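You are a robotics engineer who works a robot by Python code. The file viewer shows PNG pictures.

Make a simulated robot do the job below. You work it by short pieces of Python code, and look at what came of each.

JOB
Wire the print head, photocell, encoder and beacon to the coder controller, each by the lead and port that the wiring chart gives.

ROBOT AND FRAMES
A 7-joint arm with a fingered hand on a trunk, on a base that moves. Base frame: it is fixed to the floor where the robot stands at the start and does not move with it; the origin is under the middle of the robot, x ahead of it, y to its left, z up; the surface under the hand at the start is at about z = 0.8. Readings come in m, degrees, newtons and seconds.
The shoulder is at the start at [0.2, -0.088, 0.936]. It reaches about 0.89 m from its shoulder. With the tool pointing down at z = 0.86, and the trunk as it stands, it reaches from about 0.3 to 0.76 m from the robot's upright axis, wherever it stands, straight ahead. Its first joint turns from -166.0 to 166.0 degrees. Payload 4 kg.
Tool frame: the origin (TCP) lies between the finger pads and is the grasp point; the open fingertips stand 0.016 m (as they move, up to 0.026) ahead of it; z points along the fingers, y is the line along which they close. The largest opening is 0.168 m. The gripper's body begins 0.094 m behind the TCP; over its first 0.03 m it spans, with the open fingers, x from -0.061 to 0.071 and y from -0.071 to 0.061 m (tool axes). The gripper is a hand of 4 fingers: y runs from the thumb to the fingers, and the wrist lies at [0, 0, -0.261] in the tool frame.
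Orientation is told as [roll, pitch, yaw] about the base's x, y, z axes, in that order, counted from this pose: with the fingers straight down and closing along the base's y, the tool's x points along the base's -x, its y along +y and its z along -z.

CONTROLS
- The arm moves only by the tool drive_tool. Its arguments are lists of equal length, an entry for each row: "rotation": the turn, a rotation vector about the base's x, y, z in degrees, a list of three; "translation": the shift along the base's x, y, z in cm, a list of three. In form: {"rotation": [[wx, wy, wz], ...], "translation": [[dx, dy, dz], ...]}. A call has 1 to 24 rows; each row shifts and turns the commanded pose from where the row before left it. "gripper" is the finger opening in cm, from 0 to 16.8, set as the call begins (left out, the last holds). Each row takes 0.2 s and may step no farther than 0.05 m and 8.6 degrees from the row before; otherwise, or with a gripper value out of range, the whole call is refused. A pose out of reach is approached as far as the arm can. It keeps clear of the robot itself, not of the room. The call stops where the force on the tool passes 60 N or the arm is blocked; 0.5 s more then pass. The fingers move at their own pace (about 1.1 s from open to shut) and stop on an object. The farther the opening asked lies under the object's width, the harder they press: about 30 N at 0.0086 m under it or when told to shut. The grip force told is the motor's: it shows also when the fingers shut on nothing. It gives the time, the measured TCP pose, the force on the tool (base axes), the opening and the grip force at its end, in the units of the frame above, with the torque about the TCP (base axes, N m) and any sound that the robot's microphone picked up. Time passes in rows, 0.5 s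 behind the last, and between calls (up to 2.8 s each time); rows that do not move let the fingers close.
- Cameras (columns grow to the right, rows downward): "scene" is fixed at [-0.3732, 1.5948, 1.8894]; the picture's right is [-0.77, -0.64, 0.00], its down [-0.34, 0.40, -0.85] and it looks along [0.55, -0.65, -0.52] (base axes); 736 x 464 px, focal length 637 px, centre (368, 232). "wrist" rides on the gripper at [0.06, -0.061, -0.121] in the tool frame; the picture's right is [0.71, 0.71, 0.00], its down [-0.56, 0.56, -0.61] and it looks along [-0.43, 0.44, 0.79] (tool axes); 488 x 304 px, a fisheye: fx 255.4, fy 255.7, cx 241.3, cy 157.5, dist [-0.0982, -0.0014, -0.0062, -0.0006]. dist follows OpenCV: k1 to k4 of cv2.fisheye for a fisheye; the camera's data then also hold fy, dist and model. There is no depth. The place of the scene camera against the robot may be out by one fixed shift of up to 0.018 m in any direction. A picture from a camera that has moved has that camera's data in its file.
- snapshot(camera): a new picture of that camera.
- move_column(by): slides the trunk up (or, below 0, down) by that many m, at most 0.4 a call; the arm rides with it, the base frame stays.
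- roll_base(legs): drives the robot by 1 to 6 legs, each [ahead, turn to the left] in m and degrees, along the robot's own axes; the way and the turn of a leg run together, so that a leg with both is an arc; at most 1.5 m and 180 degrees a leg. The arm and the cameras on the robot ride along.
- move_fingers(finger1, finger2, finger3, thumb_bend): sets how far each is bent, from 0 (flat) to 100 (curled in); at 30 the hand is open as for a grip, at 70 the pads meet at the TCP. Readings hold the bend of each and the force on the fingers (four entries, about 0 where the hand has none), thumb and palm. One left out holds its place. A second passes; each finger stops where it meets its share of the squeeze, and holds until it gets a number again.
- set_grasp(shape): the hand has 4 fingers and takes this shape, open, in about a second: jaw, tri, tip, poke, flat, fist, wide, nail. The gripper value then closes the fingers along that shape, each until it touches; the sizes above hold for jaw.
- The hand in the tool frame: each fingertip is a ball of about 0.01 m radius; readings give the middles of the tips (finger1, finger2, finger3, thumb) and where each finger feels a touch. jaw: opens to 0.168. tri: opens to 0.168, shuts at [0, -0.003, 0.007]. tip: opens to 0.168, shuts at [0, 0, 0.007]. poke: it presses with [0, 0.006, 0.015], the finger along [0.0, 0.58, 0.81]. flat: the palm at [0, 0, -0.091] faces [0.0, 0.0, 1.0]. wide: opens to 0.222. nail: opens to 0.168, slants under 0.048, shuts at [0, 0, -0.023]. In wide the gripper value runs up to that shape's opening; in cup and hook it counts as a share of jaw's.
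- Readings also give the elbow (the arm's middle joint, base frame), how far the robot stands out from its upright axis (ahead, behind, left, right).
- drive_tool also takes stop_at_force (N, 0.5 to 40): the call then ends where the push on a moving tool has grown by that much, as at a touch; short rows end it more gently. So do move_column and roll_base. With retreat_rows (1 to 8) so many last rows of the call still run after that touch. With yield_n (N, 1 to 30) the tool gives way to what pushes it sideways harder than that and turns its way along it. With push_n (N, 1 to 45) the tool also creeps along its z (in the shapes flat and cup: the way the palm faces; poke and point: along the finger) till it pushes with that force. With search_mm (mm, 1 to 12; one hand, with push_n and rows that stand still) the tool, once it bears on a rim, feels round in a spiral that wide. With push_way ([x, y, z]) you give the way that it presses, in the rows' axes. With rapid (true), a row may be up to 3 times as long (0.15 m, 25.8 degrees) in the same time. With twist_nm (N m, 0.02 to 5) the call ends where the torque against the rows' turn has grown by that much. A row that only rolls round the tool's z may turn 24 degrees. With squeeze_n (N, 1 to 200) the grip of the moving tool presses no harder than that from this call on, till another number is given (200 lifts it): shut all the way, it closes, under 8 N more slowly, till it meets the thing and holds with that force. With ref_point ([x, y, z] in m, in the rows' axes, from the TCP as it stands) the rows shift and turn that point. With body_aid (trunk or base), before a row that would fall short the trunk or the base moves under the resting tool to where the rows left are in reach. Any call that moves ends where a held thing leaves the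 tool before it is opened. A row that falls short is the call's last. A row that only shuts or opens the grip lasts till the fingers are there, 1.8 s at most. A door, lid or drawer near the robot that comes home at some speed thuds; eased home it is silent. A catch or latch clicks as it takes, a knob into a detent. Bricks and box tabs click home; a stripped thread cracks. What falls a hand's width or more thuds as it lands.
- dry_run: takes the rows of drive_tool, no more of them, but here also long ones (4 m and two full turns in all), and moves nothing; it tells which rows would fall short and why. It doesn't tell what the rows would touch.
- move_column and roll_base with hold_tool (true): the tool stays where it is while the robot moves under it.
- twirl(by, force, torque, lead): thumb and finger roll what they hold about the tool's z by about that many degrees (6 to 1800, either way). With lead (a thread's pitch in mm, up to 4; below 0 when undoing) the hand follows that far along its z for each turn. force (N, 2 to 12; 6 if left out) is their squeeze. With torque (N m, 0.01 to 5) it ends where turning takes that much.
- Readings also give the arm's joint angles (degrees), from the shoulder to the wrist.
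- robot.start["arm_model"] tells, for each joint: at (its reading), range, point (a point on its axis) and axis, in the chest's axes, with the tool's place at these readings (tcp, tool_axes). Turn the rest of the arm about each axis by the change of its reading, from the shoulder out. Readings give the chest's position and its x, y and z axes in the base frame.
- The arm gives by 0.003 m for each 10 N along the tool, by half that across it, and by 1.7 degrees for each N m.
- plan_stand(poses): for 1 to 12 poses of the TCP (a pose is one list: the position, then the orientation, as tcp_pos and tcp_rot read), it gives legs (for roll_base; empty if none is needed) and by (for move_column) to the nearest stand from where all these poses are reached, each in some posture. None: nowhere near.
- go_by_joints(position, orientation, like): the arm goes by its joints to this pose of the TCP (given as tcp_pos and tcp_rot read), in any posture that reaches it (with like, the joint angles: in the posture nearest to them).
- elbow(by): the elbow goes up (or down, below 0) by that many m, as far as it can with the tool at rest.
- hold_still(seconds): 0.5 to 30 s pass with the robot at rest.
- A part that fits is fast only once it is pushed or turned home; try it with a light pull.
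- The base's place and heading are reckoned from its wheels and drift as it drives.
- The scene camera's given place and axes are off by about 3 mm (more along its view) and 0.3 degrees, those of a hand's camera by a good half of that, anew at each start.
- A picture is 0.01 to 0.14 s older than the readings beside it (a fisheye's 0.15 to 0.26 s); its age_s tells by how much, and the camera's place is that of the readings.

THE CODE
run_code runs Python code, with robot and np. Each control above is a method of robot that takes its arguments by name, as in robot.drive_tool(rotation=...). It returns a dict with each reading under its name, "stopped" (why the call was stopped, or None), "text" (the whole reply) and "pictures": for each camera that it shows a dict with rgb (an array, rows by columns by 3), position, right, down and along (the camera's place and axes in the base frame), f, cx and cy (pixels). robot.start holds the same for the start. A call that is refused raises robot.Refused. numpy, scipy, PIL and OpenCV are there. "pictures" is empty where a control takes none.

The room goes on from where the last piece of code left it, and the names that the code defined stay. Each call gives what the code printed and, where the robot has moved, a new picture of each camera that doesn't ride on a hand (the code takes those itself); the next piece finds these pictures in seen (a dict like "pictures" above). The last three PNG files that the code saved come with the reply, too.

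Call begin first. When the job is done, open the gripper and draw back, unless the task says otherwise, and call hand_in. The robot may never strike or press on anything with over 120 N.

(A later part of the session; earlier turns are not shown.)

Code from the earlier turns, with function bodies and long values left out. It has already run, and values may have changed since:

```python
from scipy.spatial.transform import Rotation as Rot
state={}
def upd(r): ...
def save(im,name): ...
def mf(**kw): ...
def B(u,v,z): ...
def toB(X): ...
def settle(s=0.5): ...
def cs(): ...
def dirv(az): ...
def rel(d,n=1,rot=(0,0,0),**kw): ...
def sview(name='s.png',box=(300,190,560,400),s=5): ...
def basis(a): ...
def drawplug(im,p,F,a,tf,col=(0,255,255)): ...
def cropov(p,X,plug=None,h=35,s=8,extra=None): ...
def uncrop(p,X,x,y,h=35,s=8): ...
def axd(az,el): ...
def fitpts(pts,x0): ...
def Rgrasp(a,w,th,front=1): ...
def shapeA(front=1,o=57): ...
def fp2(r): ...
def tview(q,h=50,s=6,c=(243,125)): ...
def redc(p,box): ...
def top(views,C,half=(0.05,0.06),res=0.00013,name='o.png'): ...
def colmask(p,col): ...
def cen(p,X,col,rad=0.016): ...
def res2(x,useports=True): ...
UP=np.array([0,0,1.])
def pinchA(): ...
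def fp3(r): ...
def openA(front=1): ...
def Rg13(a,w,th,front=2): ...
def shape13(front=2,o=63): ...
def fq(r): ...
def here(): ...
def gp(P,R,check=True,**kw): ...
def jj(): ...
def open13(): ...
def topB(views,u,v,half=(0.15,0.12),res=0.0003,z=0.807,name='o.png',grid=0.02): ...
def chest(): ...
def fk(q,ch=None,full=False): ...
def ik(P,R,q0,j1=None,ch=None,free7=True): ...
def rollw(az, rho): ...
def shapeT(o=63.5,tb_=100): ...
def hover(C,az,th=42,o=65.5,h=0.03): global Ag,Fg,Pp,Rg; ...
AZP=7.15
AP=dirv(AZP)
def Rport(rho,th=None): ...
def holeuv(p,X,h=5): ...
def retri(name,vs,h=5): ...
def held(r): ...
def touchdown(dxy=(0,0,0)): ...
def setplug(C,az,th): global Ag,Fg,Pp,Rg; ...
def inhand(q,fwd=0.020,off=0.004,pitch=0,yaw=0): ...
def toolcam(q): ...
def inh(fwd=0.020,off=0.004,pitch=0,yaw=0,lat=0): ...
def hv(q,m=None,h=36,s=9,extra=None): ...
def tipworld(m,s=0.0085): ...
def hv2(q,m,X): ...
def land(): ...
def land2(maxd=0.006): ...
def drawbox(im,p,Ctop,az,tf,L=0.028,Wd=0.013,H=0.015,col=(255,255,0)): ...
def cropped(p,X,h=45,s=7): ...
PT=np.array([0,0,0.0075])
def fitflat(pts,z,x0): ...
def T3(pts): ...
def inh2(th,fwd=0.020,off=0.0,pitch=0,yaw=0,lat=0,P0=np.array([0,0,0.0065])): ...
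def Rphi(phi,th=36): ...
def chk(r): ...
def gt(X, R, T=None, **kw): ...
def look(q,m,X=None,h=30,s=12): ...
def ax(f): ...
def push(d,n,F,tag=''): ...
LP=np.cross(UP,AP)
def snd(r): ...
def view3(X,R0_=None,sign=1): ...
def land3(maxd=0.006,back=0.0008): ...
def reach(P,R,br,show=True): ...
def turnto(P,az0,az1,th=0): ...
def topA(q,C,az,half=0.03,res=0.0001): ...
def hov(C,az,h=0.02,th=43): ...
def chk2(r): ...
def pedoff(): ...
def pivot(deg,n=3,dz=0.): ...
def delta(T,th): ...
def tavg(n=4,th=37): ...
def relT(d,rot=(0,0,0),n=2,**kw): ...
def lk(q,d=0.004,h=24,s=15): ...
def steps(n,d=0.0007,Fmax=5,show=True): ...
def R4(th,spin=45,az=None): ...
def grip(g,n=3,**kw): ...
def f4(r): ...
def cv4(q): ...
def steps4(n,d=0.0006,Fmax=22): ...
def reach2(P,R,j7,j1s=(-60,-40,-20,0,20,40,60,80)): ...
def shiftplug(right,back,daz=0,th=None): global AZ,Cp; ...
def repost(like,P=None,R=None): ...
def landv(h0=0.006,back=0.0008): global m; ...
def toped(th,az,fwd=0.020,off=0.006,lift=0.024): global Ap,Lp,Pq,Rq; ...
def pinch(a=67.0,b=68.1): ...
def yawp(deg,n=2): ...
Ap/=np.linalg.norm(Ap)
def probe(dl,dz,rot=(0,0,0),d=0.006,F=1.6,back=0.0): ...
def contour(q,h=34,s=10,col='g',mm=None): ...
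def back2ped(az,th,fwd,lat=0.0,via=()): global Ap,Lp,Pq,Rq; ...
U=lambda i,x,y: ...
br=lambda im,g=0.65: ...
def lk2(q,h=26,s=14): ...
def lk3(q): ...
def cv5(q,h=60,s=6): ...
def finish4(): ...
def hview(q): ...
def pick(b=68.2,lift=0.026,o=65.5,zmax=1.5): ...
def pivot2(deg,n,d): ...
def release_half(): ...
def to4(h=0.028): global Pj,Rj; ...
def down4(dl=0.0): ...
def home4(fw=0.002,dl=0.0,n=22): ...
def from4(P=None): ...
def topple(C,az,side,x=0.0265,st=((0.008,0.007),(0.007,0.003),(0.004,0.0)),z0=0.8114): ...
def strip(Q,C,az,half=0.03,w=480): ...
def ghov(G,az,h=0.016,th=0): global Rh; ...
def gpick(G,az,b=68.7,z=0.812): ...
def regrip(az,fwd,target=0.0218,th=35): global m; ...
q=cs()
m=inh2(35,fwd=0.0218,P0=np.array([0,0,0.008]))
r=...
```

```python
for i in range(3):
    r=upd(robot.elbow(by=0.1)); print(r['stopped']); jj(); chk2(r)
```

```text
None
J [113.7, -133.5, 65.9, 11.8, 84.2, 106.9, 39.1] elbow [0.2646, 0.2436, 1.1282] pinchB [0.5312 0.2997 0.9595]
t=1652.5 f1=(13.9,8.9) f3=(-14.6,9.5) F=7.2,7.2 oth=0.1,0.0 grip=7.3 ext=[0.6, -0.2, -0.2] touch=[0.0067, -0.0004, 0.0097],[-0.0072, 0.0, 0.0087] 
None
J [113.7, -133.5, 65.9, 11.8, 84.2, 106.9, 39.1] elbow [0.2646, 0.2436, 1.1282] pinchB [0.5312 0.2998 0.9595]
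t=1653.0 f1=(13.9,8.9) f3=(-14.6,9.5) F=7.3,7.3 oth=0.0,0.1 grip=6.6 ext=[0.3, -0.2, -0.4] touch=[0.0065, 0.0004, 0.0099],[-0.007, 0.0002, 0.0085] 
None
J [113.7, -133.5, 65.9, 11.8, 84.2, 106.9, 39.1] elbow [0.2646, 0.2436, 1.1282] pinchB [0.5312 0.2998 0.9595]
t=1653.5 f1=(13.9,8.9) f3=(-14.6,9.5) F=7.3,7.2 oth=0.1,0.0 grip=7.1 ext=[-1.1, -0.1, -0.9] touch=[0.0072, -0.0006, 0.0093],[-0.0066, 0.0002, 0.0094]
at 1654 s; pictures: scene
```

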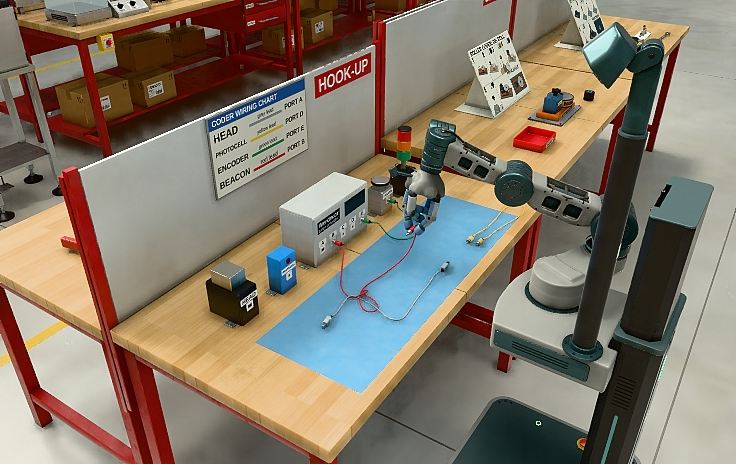

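```python
q0=np.array(state['r']['joint angles'])
for a,t in ((85,20),(85,2),(70,30)):
  for q_ in reach2(B(0.53,0.30,0.96),Rg13(dirv(a),UP,t,0),100.,j1s=(20,50,80)):
    q_=np.array(q_,float); pts=[fk(q0+(q_-q0)*s) for s in np.linspace(0,1,7)]
    print(a,t,q_,[np.round(toB(p[0]),2).tolist() for p in pts])
```

```text
85 20 [ 20.  -7. -12. 133. -36.  55. 119.] [[0.53, 0.3, 0.97], [0.57, 0.2, 0.98], [0.6, 0.13, 1.0], [0.62, 0.1, 1.0], [0.61, 0.12, 0.99], [0.58, 0.19, 0.98], [0.53, 0.3, 0.96]]
85 20 [ 50. -54.  -1. 121. -31.  50. 131.] [[0.53, 0.3, 0.97], [0.56, 0.22, 0.98], [0.58, 0.17, 0.99], [0.6, 0.15, 0.99], [0.61, 0.17, 0.98], [0.58, 0.22, 0.97], [0.53, 0.3, 0.97]]
85 20 [ 80. -89.  16.  99. -32.  53. 138.] [[0.53, 0.3, 0.97], [0.55, 0.24, 0.97], [0.57, 0.2, 0.97], [0.59, 0.18, 0.97], [0.6, 0.2, 0.97], [0.58, 0.24, 0.97], [0.53, 0.3, 0.97]]
85 2 [ 20. -34. -11. 126.  -4.  63. 120.] [[0.53, 0.3, 0.97], [0.56, 0.24, 0.99], [0.58, 0.2, 1.01], [0.6, 0.18, 1.02], [0.6, 0.2, 1.01], [0.58, 0.24, 1.0], [0.53, 0.3, 0.97]]
85 2 [ 50. -74.   4. 110.  -4.  64. 129.] [[0.53, 0.3, 0.97], [0.54, 0.26, 0.98], [0.56, 0.23, 0.99], [0.58, 0.22, 1.0], [0.58, 0.23, 1.0], [0.57, 0.26, 0.99], [0.53, 0.3, 0.97]]
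85 2 [  80. -104.   23.   85.   -5.   71.  130.] [[0.53, 0.3, 0.97], [0.54, 0.27, 0.97], [0.55, 0.25, 0.98], [0.56, 0.24, 0.98], [0.56, 0.25, 0.98], [0.55, 0.27, 0.97], [0.53, 0.3, 0.97]]
70 30 [ 20.   8. -18. 143. -45.  45. 125.] [[0.53, 0.3, 0.97], [0.57, 0.17, 0.98], [0.6, 0.08, 1.0], [0.61, 0.05, 1.0], [0.6, 0.07, 0.99], [0.57, 0.16, 0.97], [0.53, 0.29, 0.97]]
70 30 [ 50. -47.  -9. 134. -35.  37. 139.] [[0.53, 0.3, 0.97], [0.56, 0.2, 0.98], [0.59, 0.14, 0.99], [0.61, 0.12, 0.99], [0.61, 0.14, 0.98], [0.58, 0.2, 0.97], [0.52, 0.3, 0.97]]
70 30 [ 80. -85.   8. 114. -32.  36. 145.] [[0.53, 0.3, 0.97], [0.55, 0.22, 0.97], [0.58, 0.17, 0.97], [0.6, 0.15, 0.97], [0.61, 0.17, 0.97], [0.58, 0.23, 0.96], [0.53, 0.3, 0.97]]
at 1654 s; pictures: none, as the robot has not moved
```

```python
Pt=B(0.57,0.21,0.95); Rt=Rg13(dirv(70),UP,20,0)
q_=np.array(reach2(Pt,Rt,100.,j1s=(65,))[0],float); print(q_,[np.round(toB(fk(q0+(q_-q0)*s)[0]),2).tolist() for s in np.linspace(0,1,7)])
repost(q_,Pt,Rt); chk2(state['r'])
p=sview('s.png',box=(310,160,510,340),s=6)
```

```text
[ 65. -59.   9. 110. -29.  49. 135.] [[0.53, 0.3, 0.97], [0.56, 0.21, 0.97], [0.58, 0.15, 0.98], [0.6, 0.11, 0.98], [0.61, 0.11, 0.97], [0.6, 0.14, 0.96], [0.57, 0.21, 0.96]]
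Traceback (most recent call last):
  File "code245", line 3, in <module>
    repost(q_,Pt,Rt); chk2(state['r'])
    ~~~~~~^^^^^^^^^^
  File "code148", line 8, in repost
    r=upd(robot.go_by_joints(position=list(P-R@PT),orientation=list(rpyof(R)),like=list(like))); print(r['stopped']); jj()
          ~~~~~~~~~~~~~~~~~~^^^^^^^^^^^^^^^^^^^^^^^^^^^^^^^^^^^^^^^^^^^^^^^^^^^^^^^^^^^^^^^^^^
Refused: it found no way there; nothing moved
at 1654 s; pictures: scene
```

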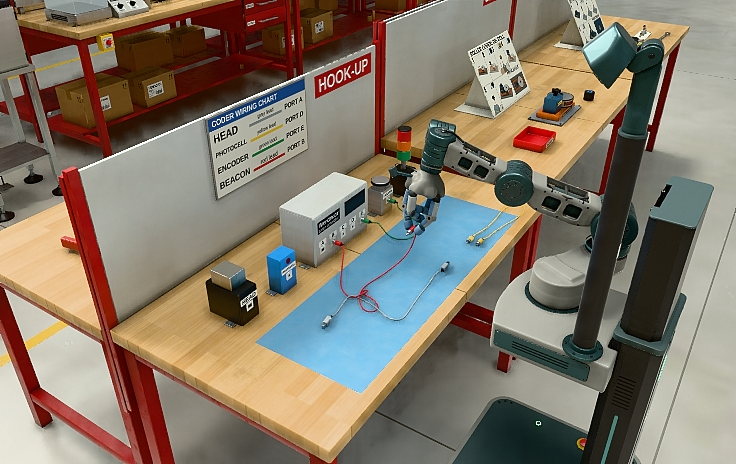

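```python
ok=False
for (u,v,z,a,t,j1) in [(0.53,0.30,0.96,85,2,80),(0.54,0.27,0.97,85,2,60),(0.55,0.24,0.98,100,0,50),(0.55,0.24,1.0,120,0,40)]:
    Pt=B(u,v,z); Rt=Rg13(dirv(a),UP,t,0); q_=np.array(reach2(Pt,Rt,100.,j1s=(j1,))[0],float)
    try:
        repost(q_,Pt,Rt); ok=True; break
    except robot.Refused as e: print(q_,e)
if ok: chk2(state['r'])
```

```text
[  80. -104.   23.   85.   -5.   71.  130.] it found no way there; nothing moved
[ 60. -80.   9. 102.  -5.  68. 126.] it found no way there; nothing moved
[ 50. -66.   4. 106.   0.  70. 102.] it found no way there; nothing moved
[ 40. -53.  -2. 109.   0.  73.  79.] it found no way there; nothing moved
at 1654 s; pictures: scene
```

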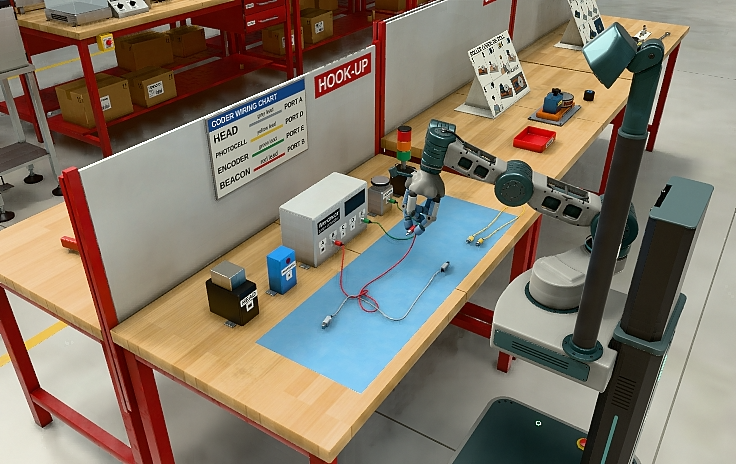

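```python
q0=np.array(state['r']['joint angles']); q_=np.array([80,-104,23,85,-5,71,130.])
def rows_from(poses):
    ro=[];tr=[];p,R=state['p'],state['R']
    for P,RR in poses:
        ro.append(list(np.degrees(Rot.from_matrix(RR@R.T).as_rotvec()))); tr.append(list((P-p)*100)); p,R=P,RR
    return ro,tr
P0f,R0f=fk(q0); off=state['p']-P0f
poses=[(fk(q0+(q_-q0)*s)[0]+off,fk(q0+(q_-q0)*s)[1]) for s in np.linspace(0,1,21)[1:]]
ro,tr=rows_from(poses); print(np.abs(ro).max(),np.abs(tr).max())
print([round(float(np.degrees(np.arccos(-R_[2,2])))) for _,R_ in poses])
print(robot.dry_run(rotation=ro,translation=tr)['text'][:400])
r=upd(robot.drive_tool(rotation=ro,translation=tr)); print(r['stopped']); jj(); chk2(r)
```

```text
2.7763566325990623 1.023774397629884
[17, 14, 12, 9, 7, 5, 4, 2, 2, 2, 3, 3, 3, 3, 3, 3, 2, 1, 1, 2]
every row is in reach
fingertips at the last pose, as now bent (base frame): [[0.507, 0.357, 0.959], [0.494, 0.374, 1.024], [0.479, 0.359, 0.959], [0.491, 0.336, 0.989]]
None
J [101.6, -131.8, 55.0, 33.2, 71.5, 91.7, 60.1] elbow [0.2609, 0.2666, 1.1864] pinchB [0.5317 0.2988 0.9601]
t=1658.0 f1=(13.9,8.9) f3=(-14.6,9.5) F=7.3,7.3 oth=0.0,0.0 grip=7.0 ext=[0.2, -0.3, -0.3] touch=[0.007, 0.0009, 0.0096],[-0.0075, 0.0005, 0.0088]
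at 1658 s; pictures: scene
```

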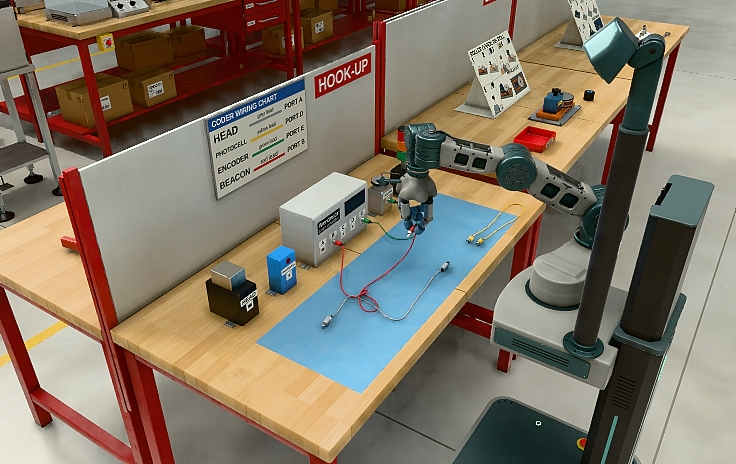

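```python
ok=False
for (u,v,z,a,t,j1) in [(0.55,0.25,0.96,85,2,55),(0.53,0.30,0.96,85,2,80),(0.54,0.27,0.97,85,2,60)]:
    Pt=B(u,v,z); Rt=Rg13(dirv(a),UP,t,0); q_=np.array(reach2(Pt,Rt,100.,j1s=(j1,))[0],float)
    try:
        repost(q_,Pt,Rt); ok=True; break
    except robot.Refused as e: print(q_,e)
if ok: chk2(state['r'])
else:
    r=upd(robot.elbow(by=0.1)); jj()
```

```text
[ 55. -71.   8. 107.  -4.  64. 121.] it found no way there; nothing moved
[  80. -104.   23.   87.   -5.   69.  130.] it found no way there; nothing moved
[ 60. -80.  10. 103.  -4.  66. 125.] it found no way there; nothing moved
J [101.5, -131.7, 55.0, 33.2, 71.4, 91.8, 60.1] elbow [0.2639, 0.2641, 1.185] pinchB [0.5315 0.2986 0.9602]
at 1659 s; pictures: scene
```

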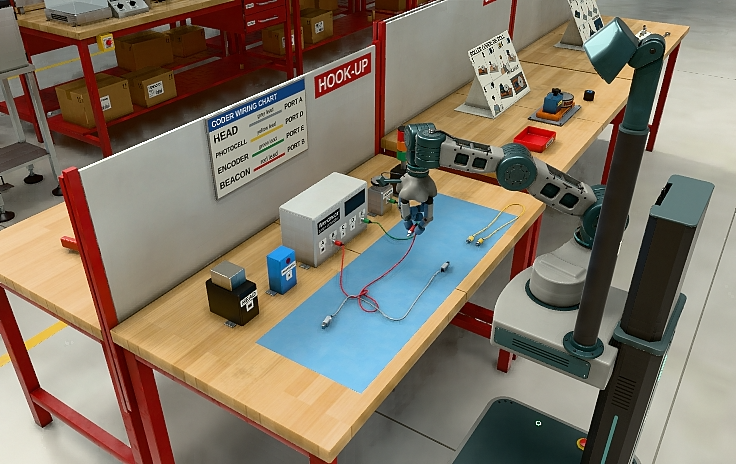

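```python
q0=np.array(state['r']['joint angles']); Ph=here()
def tiltinfo(R):
    a=R@m[1]; return [round(float(np.degrees(np.arccos(-R[2,2])))),round(float(np.degrees(np.arctan2(R[1,2],R[0,2])))),round(float(np.degrees(np.arctan2(a[1],a[0])))),round(float(np.degrees(np.arcsin(a[2]))))]
qs=[]
for s in np.linspace(0,1,7)[1:]:
    q_=q0.copy(); q_[5]=q0[5]+(58-q0[5])*s; qs.append(q_)
qa_=qs[-1].copy()
for s in np.linspace(0,1,15)[1:]:
    q_=qa_.copy(); q_[4]=qa_[4]-75*s; q_[6]=qa_[6]+65*s; qs.append(q_)
Rs=[fk(q_)[1] for q_ in qs]; print([tiltinfo(R) for R in Rs[::2]])
poses=[(Ph-R@PT,R) for R in Rs]; ro,tr=rows_from(poses); print(np.linalg.norm(ro,axis=1).max())
print(robot.dry_run(rotation=ro,translation=tr)['text'][:300])
```

```text
[[5, -14, 82, -36], [16, -29, 73, -40], [27, -31, 63, -42], [33, -27, 59, -41], [33, -16, 63, -36], [33, -6, 66, -31], [34, 4, 70, -26], [34, 15, 74, -22], [34, 25, 78, -18], [34, 35, 82, -14]]
5.633333332682348
would fall short: row 2, 3, 4, 5, 6, 13 (row 2: joint 2, 5 at its end (1 is at the shoulder); short by 0.001 m and 5.0 degrees; another posture of the arm reaches the last pose; with body_aid the robot looks for a place from which the rows are in reach)
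fingertips at the last pose, as now bent (base
at 1659 s; pictures: scene
```

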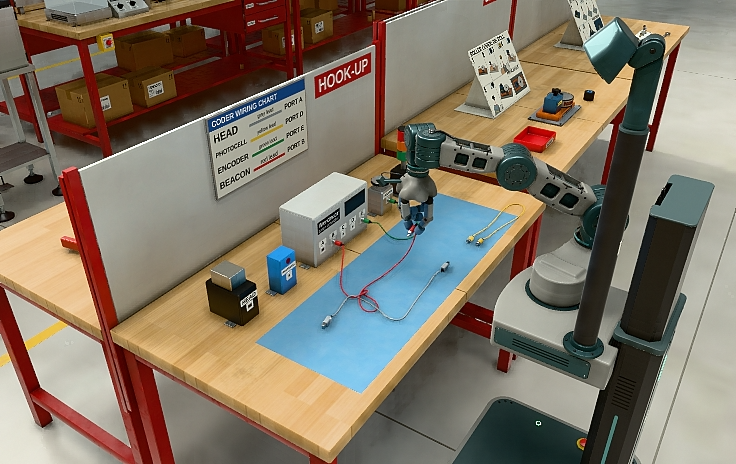

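```python
P0f,R0f=fk(q0); off=state['p']-P0f
qs=[]
for s in np.linspace(0,1,7)[1:]:
    q_=q0.copy(); q_[5]=q0[5]+(62-q0[5])*s; q_[0]+=-3*s; q_[1]+=6*s; qs.append(q_)
qa_=qs[-1].copy()
for s in np.linspace(0,1,17)[1:]:
    q_=qa_.copy(); q_[4]=qa_[4]-75*s; q_[6]=qa_[6]+65*s; q_[1]+=16*s; q_[2]-=10*s; q_[3]+=25*s; qs.append(q_)
poses=[(fk(q_)[0]+off,fk(q_)[1]) for q_ in qs]; print([np.round(toB(P),2).tolist()+tiltinfo(R) for P,R in poses[1::3]])
ro,tr=rows_from(poses); print(np.linalg.norm(ro,axis=1).max(),np.linalg.norm(tr,axis=1).max())
t=robot.dry_run(rotation=ro,translation=tr)['text']; print(t[:300])
if t.startswith('every'):
    r=upd(robot.drive_tool(rotation=ro,translation=tr)); print(r['stopped']); jj(); chk2(r)
```

```text
[[0.57, 0.26, 0.97, 9, -25, 78, -37], [0.63, 0.2, 0.99, 24, -33, 64, -42], [0.66, 0.18, 1.0, 28, -30, 60, -41], [0.67, 0.19, 0.99, 26, -24, 61, -37], [0.68, 0.2, 0.97, 23, -15, 64, -34], [0.68, 0.21, 0.96, 20, -5, 66, -30], [0.66, 0.22, 0.95, 17, 10, 68, -27]]
5.006590651994161 2.7631941762835894
every row is in reach
fingertips at the last pose, as now bent (base frame): [[0.632, 0.305, 0.936], [0.608, 0.32, 0.998], [0.605, 0.312, 0.931], [0.607, 0.285, 0.96]]
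None
J [113.7, -121.9, 63.5, 26.6, -9.5, 74.9, 127.9] elbow [0.2855, 0.1933, 1.1612] pinchB [0.6496 0.2357 0.935 ]
t=1663.9 f1=(13.9,8.9) f3=(-14.6,9.5) F=7.0,7.1 oth=0.0,0.1 grip=7.1 ext=[-0.8, 0.3, -1.0] touch=[0.007, 0.0, 0.0088],[-0.0065, -0.0004, 0.0083]
at 1664 s; pictures: scene
```

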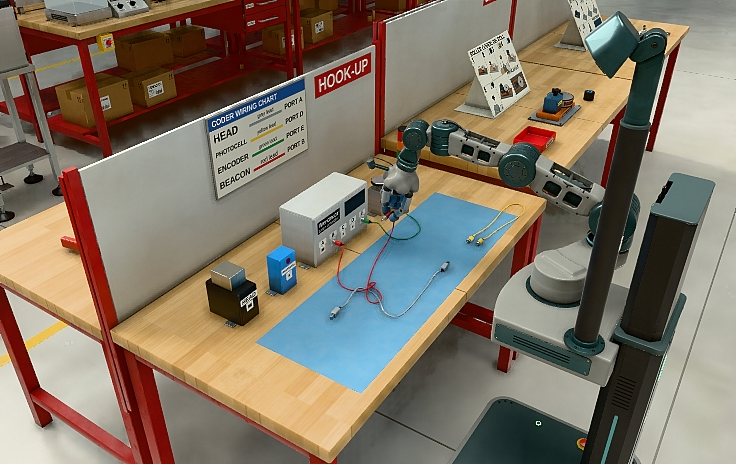

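```python
r=upd(robot.elbow(by=0.1)); jj()
for u,v,z,a in [(0.63,0.14,0.91,55),(0.64,0.05,0.89,35)]:
    r=gp(B(u,v,z),Rg13(dirv(a),UP,33,0),step=0.015,rstep=6); chk2(r); jj()
p=sview('s.png',box=(310,160,510,340),s=6)
```

```text
J [90.3, -102.1, 39.0, 71.2, -3.1, 54.8, 124.8] elbow [0.2907, 0.1856, 1.2587] pinchB [0.6502 0.2347 0.9341]
t=1667.3 f1=(13.9,8.9) f3=(-14.6,9.5) F=6.8,6.8 oth=0.0,0.0 grip=7.3 ext=[-0.3, 0.9, -0.1] touch=[0.0058, 0.0003, 0.0095],[-0.0069, -0.0001, 0.0089] 
J [102.1, -85.9, 41.3, 78.9, -38.0, 37.6, 145.1] elbow [0.2684, 0.0904, 1.2446] pinchB [0.6281 0.1412 0.9109]
t=1669.2 f1=(13.9,8.9) f3=(-14.6,9.5) F=6.7,6.9 oth=0.0,0.0 grip=7.1 ext=[-0.6, 0.2, 1.2] touch=[0.0066, -0.0003, 0.0093],[-0.0065, 0.0003, 0.0095] 
J [107.1, -84.8, 43.6, 78.5, -30.0, 31.8, 151.1] elbow [0.2549, 0.0718, 1.2302] pinchB [0.6407 0.0497 0.8892]
at 1670 s; pictures: scene, s.png
```

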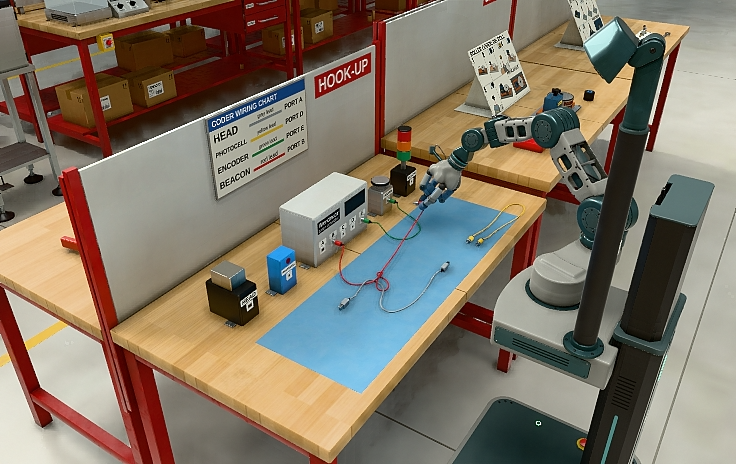

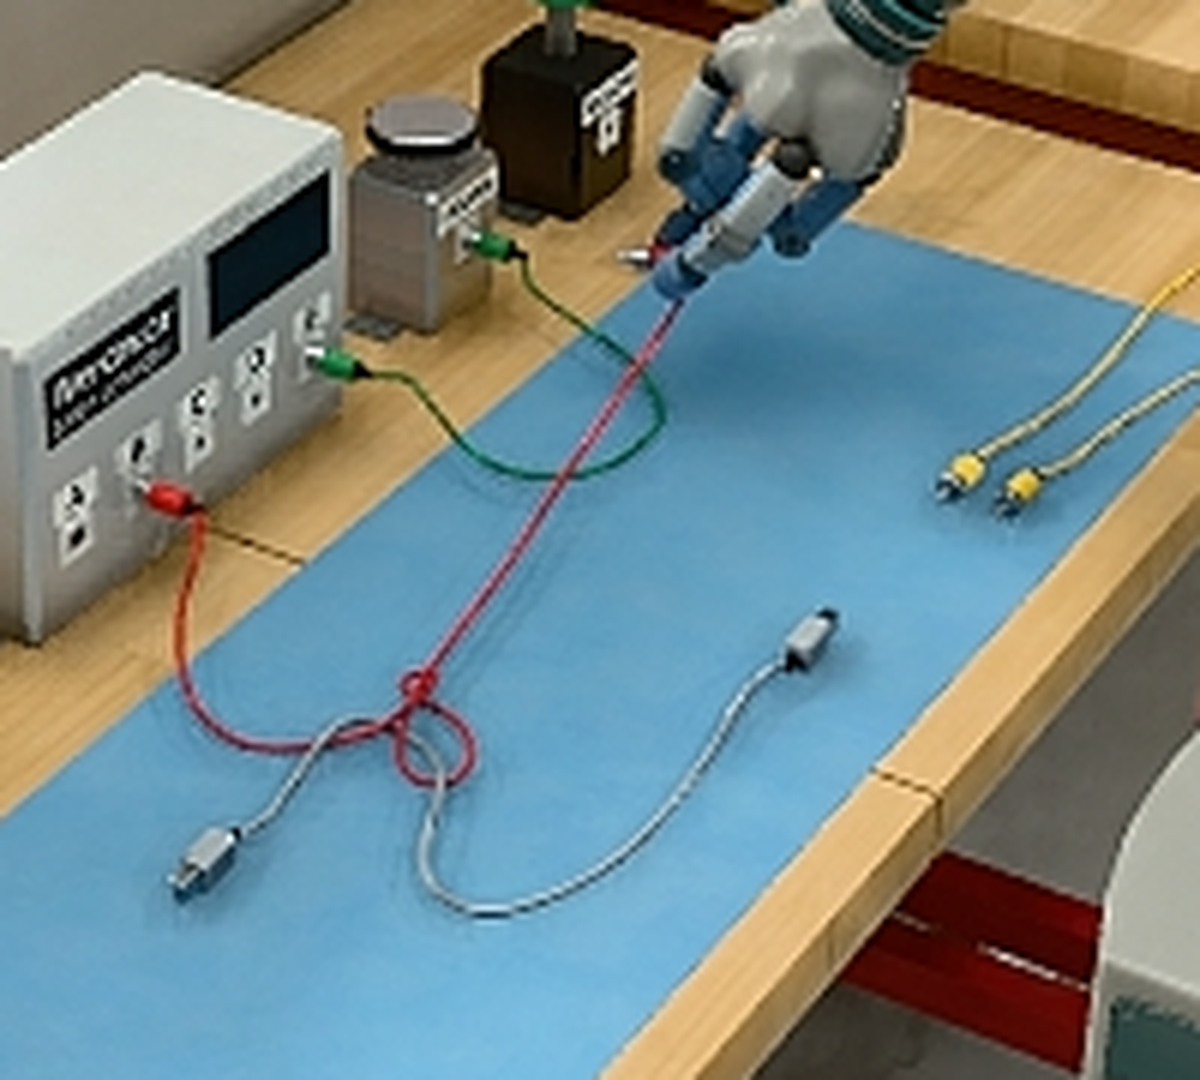

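```python
r=upd(robot.elbow(by=0.1)); jj()
for u,v,z,a in [(0.66,-0.03,0.875,22),(0.68,-0.10,0.865,12),(0.69,-0.15,0.86,AZP)]:
    r=gp(B(u,v,z),Rg13(dirv(a),UP,35,0),step=0.012,rstep=6); chk2(r); r=settle(1); print(ax(r['mean force'])); jj()
q=cs(); XH=B(0.784,-0.1296,0.849); XB=XH.copy()
save(br(np.hstack([hv(q,m,h=40,s=9),cropov(q,XH-0.01*AP,None,h=40,s=9,extra=[XH])]),0.8),'c.png')
p=sview('s.png',box=(310,160,510,340),s=6)
```

```text
J [58.9, -25.2, 21.8, 116.6, -31.5, 21.4, 134.7] elbow [0.3041, 0.097, 1.2958] pinchB [0.641  0.0501 0.8888]
t=1673.8 f1=(13.9,8.9) f3=(-14.6,9.5) F=6.6,6.8 oth=0.0,0.0 grip=6.3 ext=[0.5, 1.0, -0.3] touch=[0.0068, 0.0005, 0.0086],[-0.0069, -0.0005, 0.0089] 
[ 0.27  0.26 -0.4 ]
J [58.9, -19.1, 28.4, 110.0, -29.4, 17.4, 139.8] elbow [0.3238, 0.0748, 1.2811] pinchB [ 0.6598 -0.032   0.8744]
t=1676.8 f1=(13.9,8.9) f3=(-14.6,9.5) F=6.6,6.9 oth=0.0,0.1 grip=6.5 ext=[0.0, -0.2, -0.3] touch=[0.0065, -0.0007, 0.0092],[-0.0068, -0.0004, 0.009] 
[-0.43  0.16  0.11]
J [57.1, -13.8, 35.5, 99.6, -26.9, 18.3, 145.9] elbow [0.338, 0.0537, 1.2581] pinchB [ 0.6798 -0.0988  0.8663]
t=1679.3 f1=(13.9,8.9) f3=(-14.6,9.5) F=6.7,6.9 oth=0.0,0.1 grip=7.2 ext=[-0.1, -0.6, -0.4] touch=[0.0076, -0.0002, 0.009],[-0.0076, -0.0003, 0.0091] 
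[ 0.05  0.06 -0.28]
J [56.4, -10.0, 41.8, 89.6, -26.5, 20.7, 148.6] elbow [0.3511, 0.0358, 1.2387] pinchB [ 0.6902 -0.1504  0.8587]
at 1682 s; pictures: scene, c.png, s.png
```

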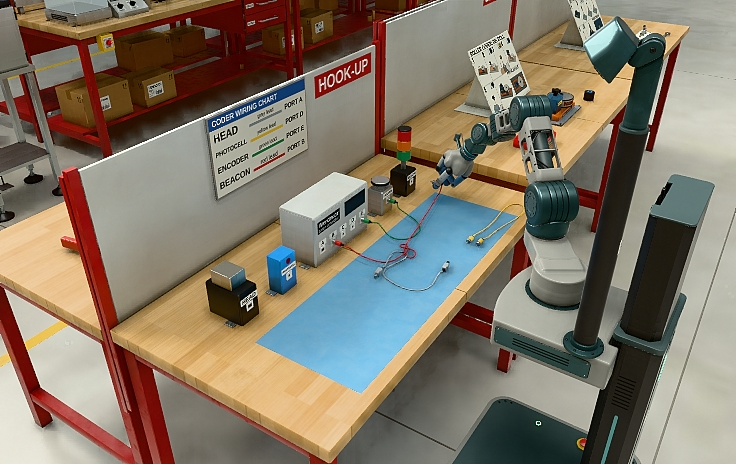

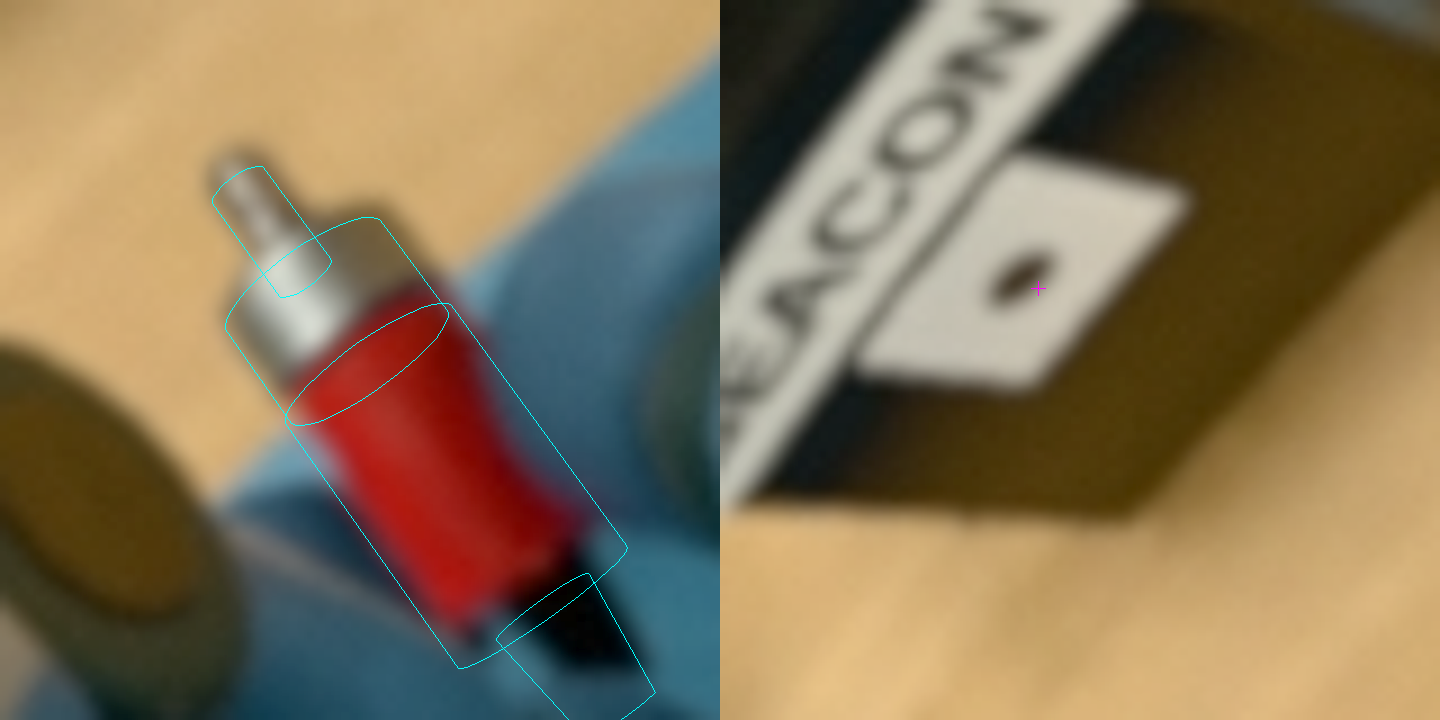

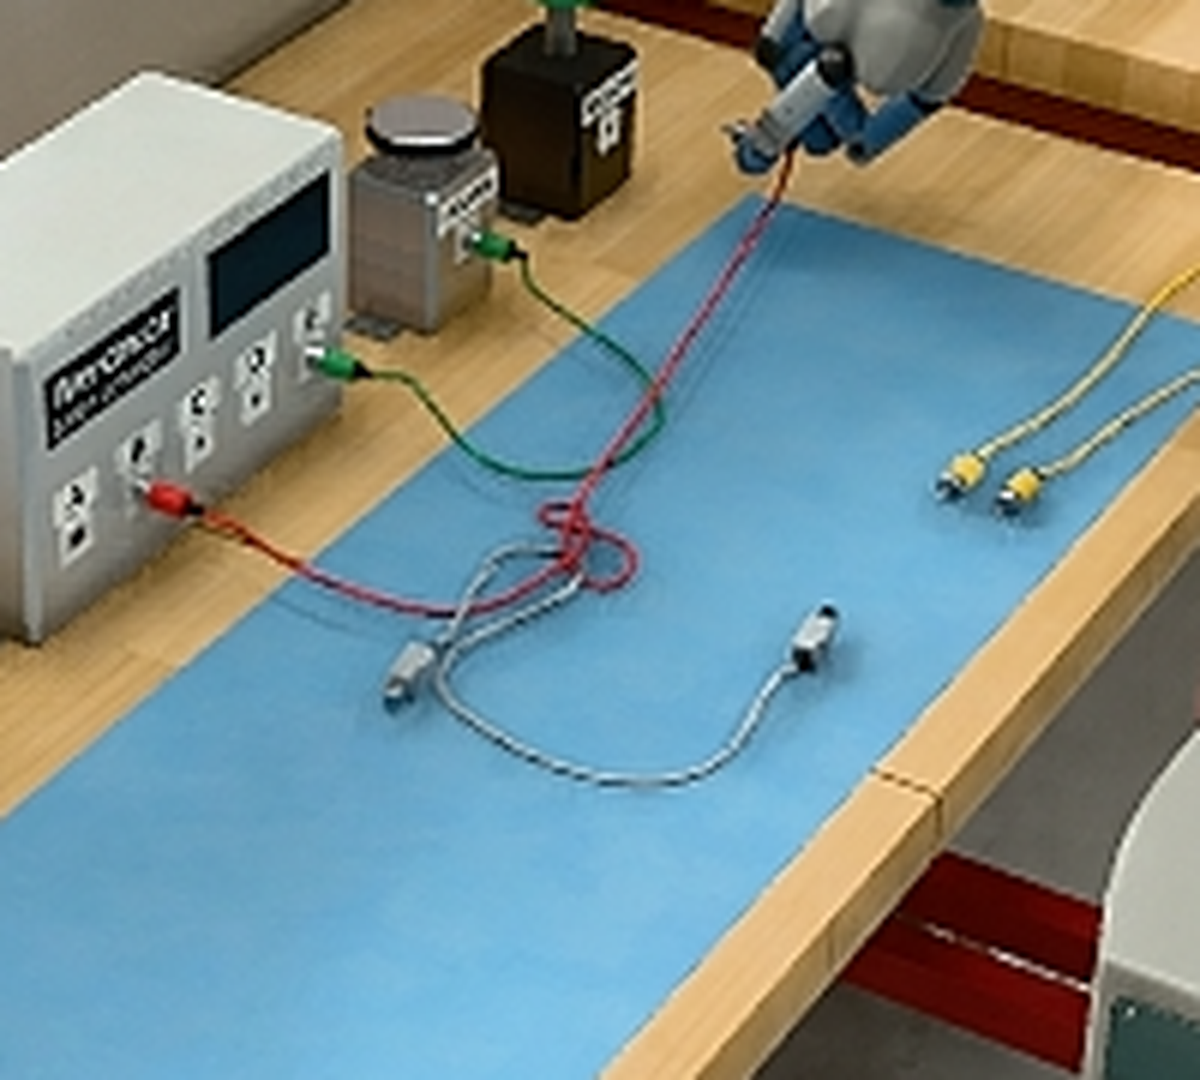

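```python
Ri=Rg13(dirv(AZP+1),UP,35,0)
chk2(gp(B(0.715,-0.185,0.85),Ri,step=0.01)); r=settle(1); print(ax(r['mean force']))
m=inh2(35,fwd=0.0226,yaw=-1,P0=np.array([0.0001,0,0.0086])); Tt=m[0]+0.009*m[1]
XH=XH+0.001*AP+0.0008*LP; XB=XH.copy()
chk2(gt(XH-0.03*AP,Ri,step=0.01)); chk2(gt(XH-0.014*AP,Ri,step=0.006)); settle(); qa=cs()
chk2(gt(XH-0.006*AP,Ri,step=0.004)); settle(); qb=cs(); jj()
print(ax((state['p']+state['R']@Tt-XH)*1000))
save(br(np.hstack([lk2(qa),lk2(qb)]),0.8),'c.png')
```

```text
t=1683.9 f1=(13.9,8.9) f3=(-14.6,9.5) F=6.7,7.0 oth=0.1,0.0 grip=6.5 ext=[-0.4, 0.6, -0.3] touch=[0.0069, 0.0008, 0.0085],[-0.0073, -0.0004, 0.0091] 
[-0.06  0.26 -0.32]
t=1686.9 f1=(13.9,8.9) f3=(-14.6,9.5) F=6.8,6.7 oth=0.0,0.1 grip=6.7 ext=[-0.7, -0.1, -0.1] touch=[0.0071, -0.0004, 0.009],[-0.0071, -0.0004, 0.0092] 
t=1687.9 f1=(13.9,8.9) f3=(-14.6,9.5) F=6.9,6.8 oth=0.0,0.0 grip=6.3 ext=[0.6, 0.1, -0.2] touch=[0.0068, -0.0001, 0.0096],[-0.0067, -0.0001, 0.0092] 
t=1689.2 f1=(13.9,8.9) f3=(-14.6,9.5) F=6.8,6.8 oth=0.1,0.0 grip=6.8 ext=[-0.2, 0.0, 0.2] touch=[0.008, 0.0003, 0.0082],[-0.0074, -0.0004, 0.0083] 
J [50.1, -8.7, 47.9, 80.5, -24.7, 22.4, 152.9] elbow [0.3892, 0.0515, 1.2128] pinchB [ 0.7457 -0.1281  0.8484]
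[-7.08  0.75 -1.51]
at 1690 s; pictures: scene, c.png
```

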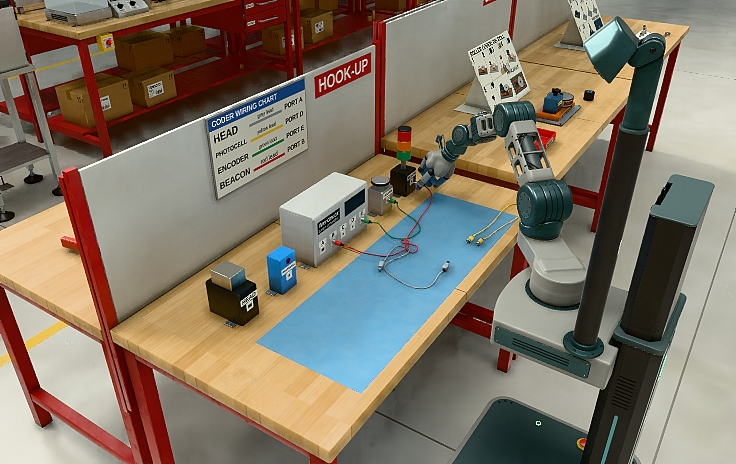

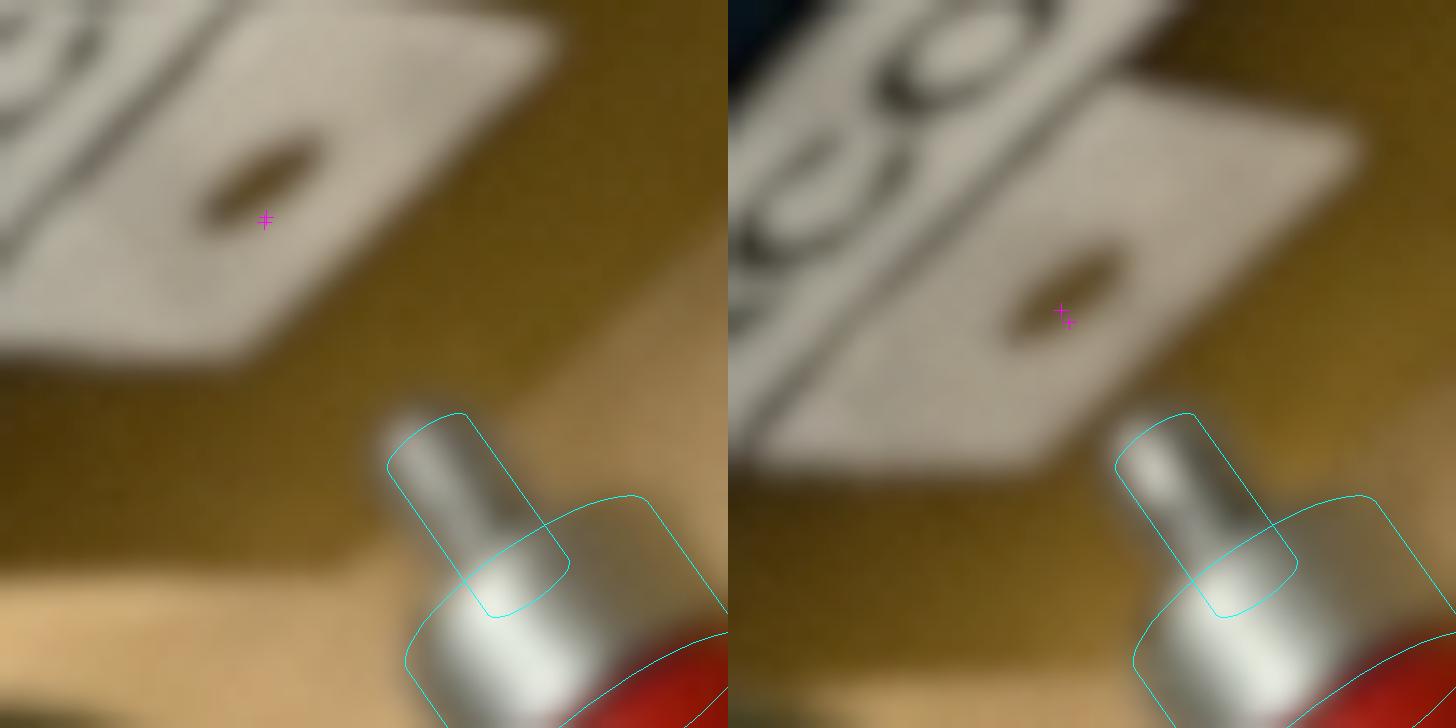

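```python
XH=XH+0.001*AP-0.0005*LP; XB=XH.copy()
r=rel(-0.0009*LP+0.0045*AP,n=3); settle(); qa=cs(); print(ax((state['p']+state['R']@Tt-XH)*1000))
r=steps(11,d=0.0006,Fmax=2.8); settle(); qb=cs()
save(br(np.hstack([lk2(qa),lk2(qb)]),0.8),'c.png')
```

```text
[-2.62 -0.26 -0.11]
0 [-2.62 -0.26 -0.11] [-0.22 -0.17 -0.7 ] 6.9 6.8 [0.0064, 0.0002, 0.0089] [-0.0071, 0.0007, 0.0089] []
1 [-0.96  0.15 -0.71] [-0.33  0.55 -0.4 ] 6.8 6.8 [0.0076, 0.0, 0.0101] [-0.0074, -0.0006, 0.0091] []
2 [-0.96  0.15 -0.71] [-0.17  0.22 -0.2 ] 6.9 6.8 [0.0069, 0.0, 0.0093] [-0.0071, -0.0005, 0.0093] []
3 [-1.21  0.57  0.19] [0.72 0.11 0.  ] 7.1 6.6 [0.007, -0.0005, 0.009] [-0.0065, -0.0001, 0.0087] []
4 [-0.73 -0.39 -0.41] [-0.71 -0.82  0.5 ] 7.2 6.5 [0.0069, -0.0006, 0.0093] [-0.0067, -0.0003, 0.0089] []
5 [-0.71 -0.29 -0.31] [-1.35 -1.14  0.3 ] 7.2 6.5 [0.0076, -0.0002, 0.009] [-0.007, -0.0003, 0.0084] []
6 [ 1.88  0.39 -0.87] [-1.49 -0.62  0.  ] 7.0 7.0 [0.0074, 0.0001, 0.0089] [-0.0069, -0.0002, 0.0092] []
7 [ 1.9   0.58 -0.67] [-1.58  0.3  -0.7 ] 7.2 6.9 [0.0073, -0.0001, 0.0086] [-0.0071, 0.0008, 0.0088] []
8 [ 2.13  0.75 -0.77] [-2.87 -0.35 -0.1 ] 7.4 6.9 [0.0067, 0.0003, 0.0084] [-0.0071, 0.0, 0.0087] []
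at 1695 s; pictures: scene, c.png
```

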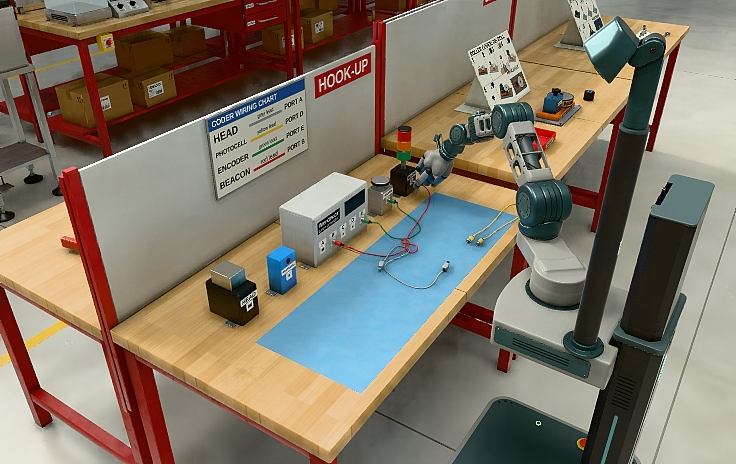

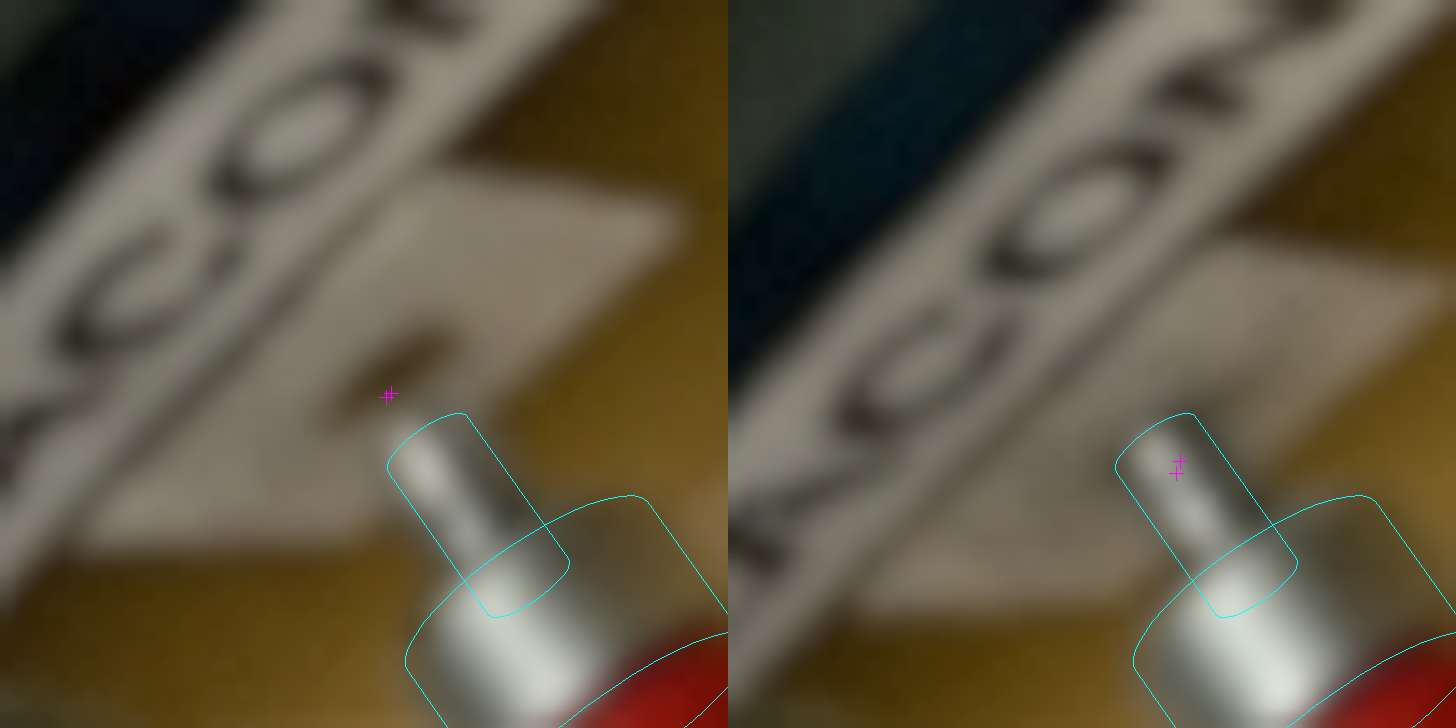

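```python
r=steps(12,d=0.0005,Fmax=6.1); r=settle(); print(ax(r['mean force'])); fq(r); qb=cs(); lk3(qb)
```

```text
0 [1.27 0.31 0.03] [-3.03 -0.02 -0.1 ] 7.5 7.1 [0.0069, -0.0003, 0.0093] [-0.0078, -0.0001, 0.0087] []
1 [1.27 0.31 0.13] [-3.19 -1.31  0.2 ] 7.5 7.1 [0.0075, -0.0001, 0.009] [-0.0074, 0.0005, 0.0096] []
2 [1.27 0.31 0.13] [-3.8  -0.53 -0.2 ] 7.6 7.1 [0.0072, 0.0001, 0.0093] [-0.0072, -0.0003, 0.0088] []
3 [ 1.64  0.16 -0.34] [-4.09 -0.49 -0.8 ] 7.7 7.4 [0.0072, 0.0003, 0.0091] [-0.0074, 0.0003, 0.0095] []
4 [ 3.16  0.17 -2.14] [-5.53  0.09 -0.7 ] 7.6 7.4 [0.0075, 0.0001, 0.0092] [-0.0069, 0.0002, 0.0087] []
5 [ 4.17  1.05 -1.64] [-4.6   0.27 -0.3 ] 7.8 7.4 [0.0072, -0.0003, 0.009] [-0.0065, 0.0005, 0.0091] []
6 [ 4.16  0.95 -2.04] [-4.03  0.   -0.5 ] 7.8 7.5 [0.0078, -0.0001, 0.0089] [-0.0073, 0.0, 0.0088] []
7 [ 4.47  1.02 -1.84] [-6.19 -0.33 -1.1 ] 7.9 7.4 [0.0072, -0.0003, 0.009] [-0.0072, 0.0002, 0.0089] []
[-6.06 -0.17 -0.71]
t=1698.8 f1=(13.9,8.9) f3=(-14.6,9.5) F=7.8,7.5 oth=0.0,0.0 grip=7.4 ext=[-5.8, -1.4, 0.2] touch=[0.0069, 0.0, 0.0094],[-0.0067, 0.0006, 0.0094]
at 1699 s; pictures: scene, c.png
```

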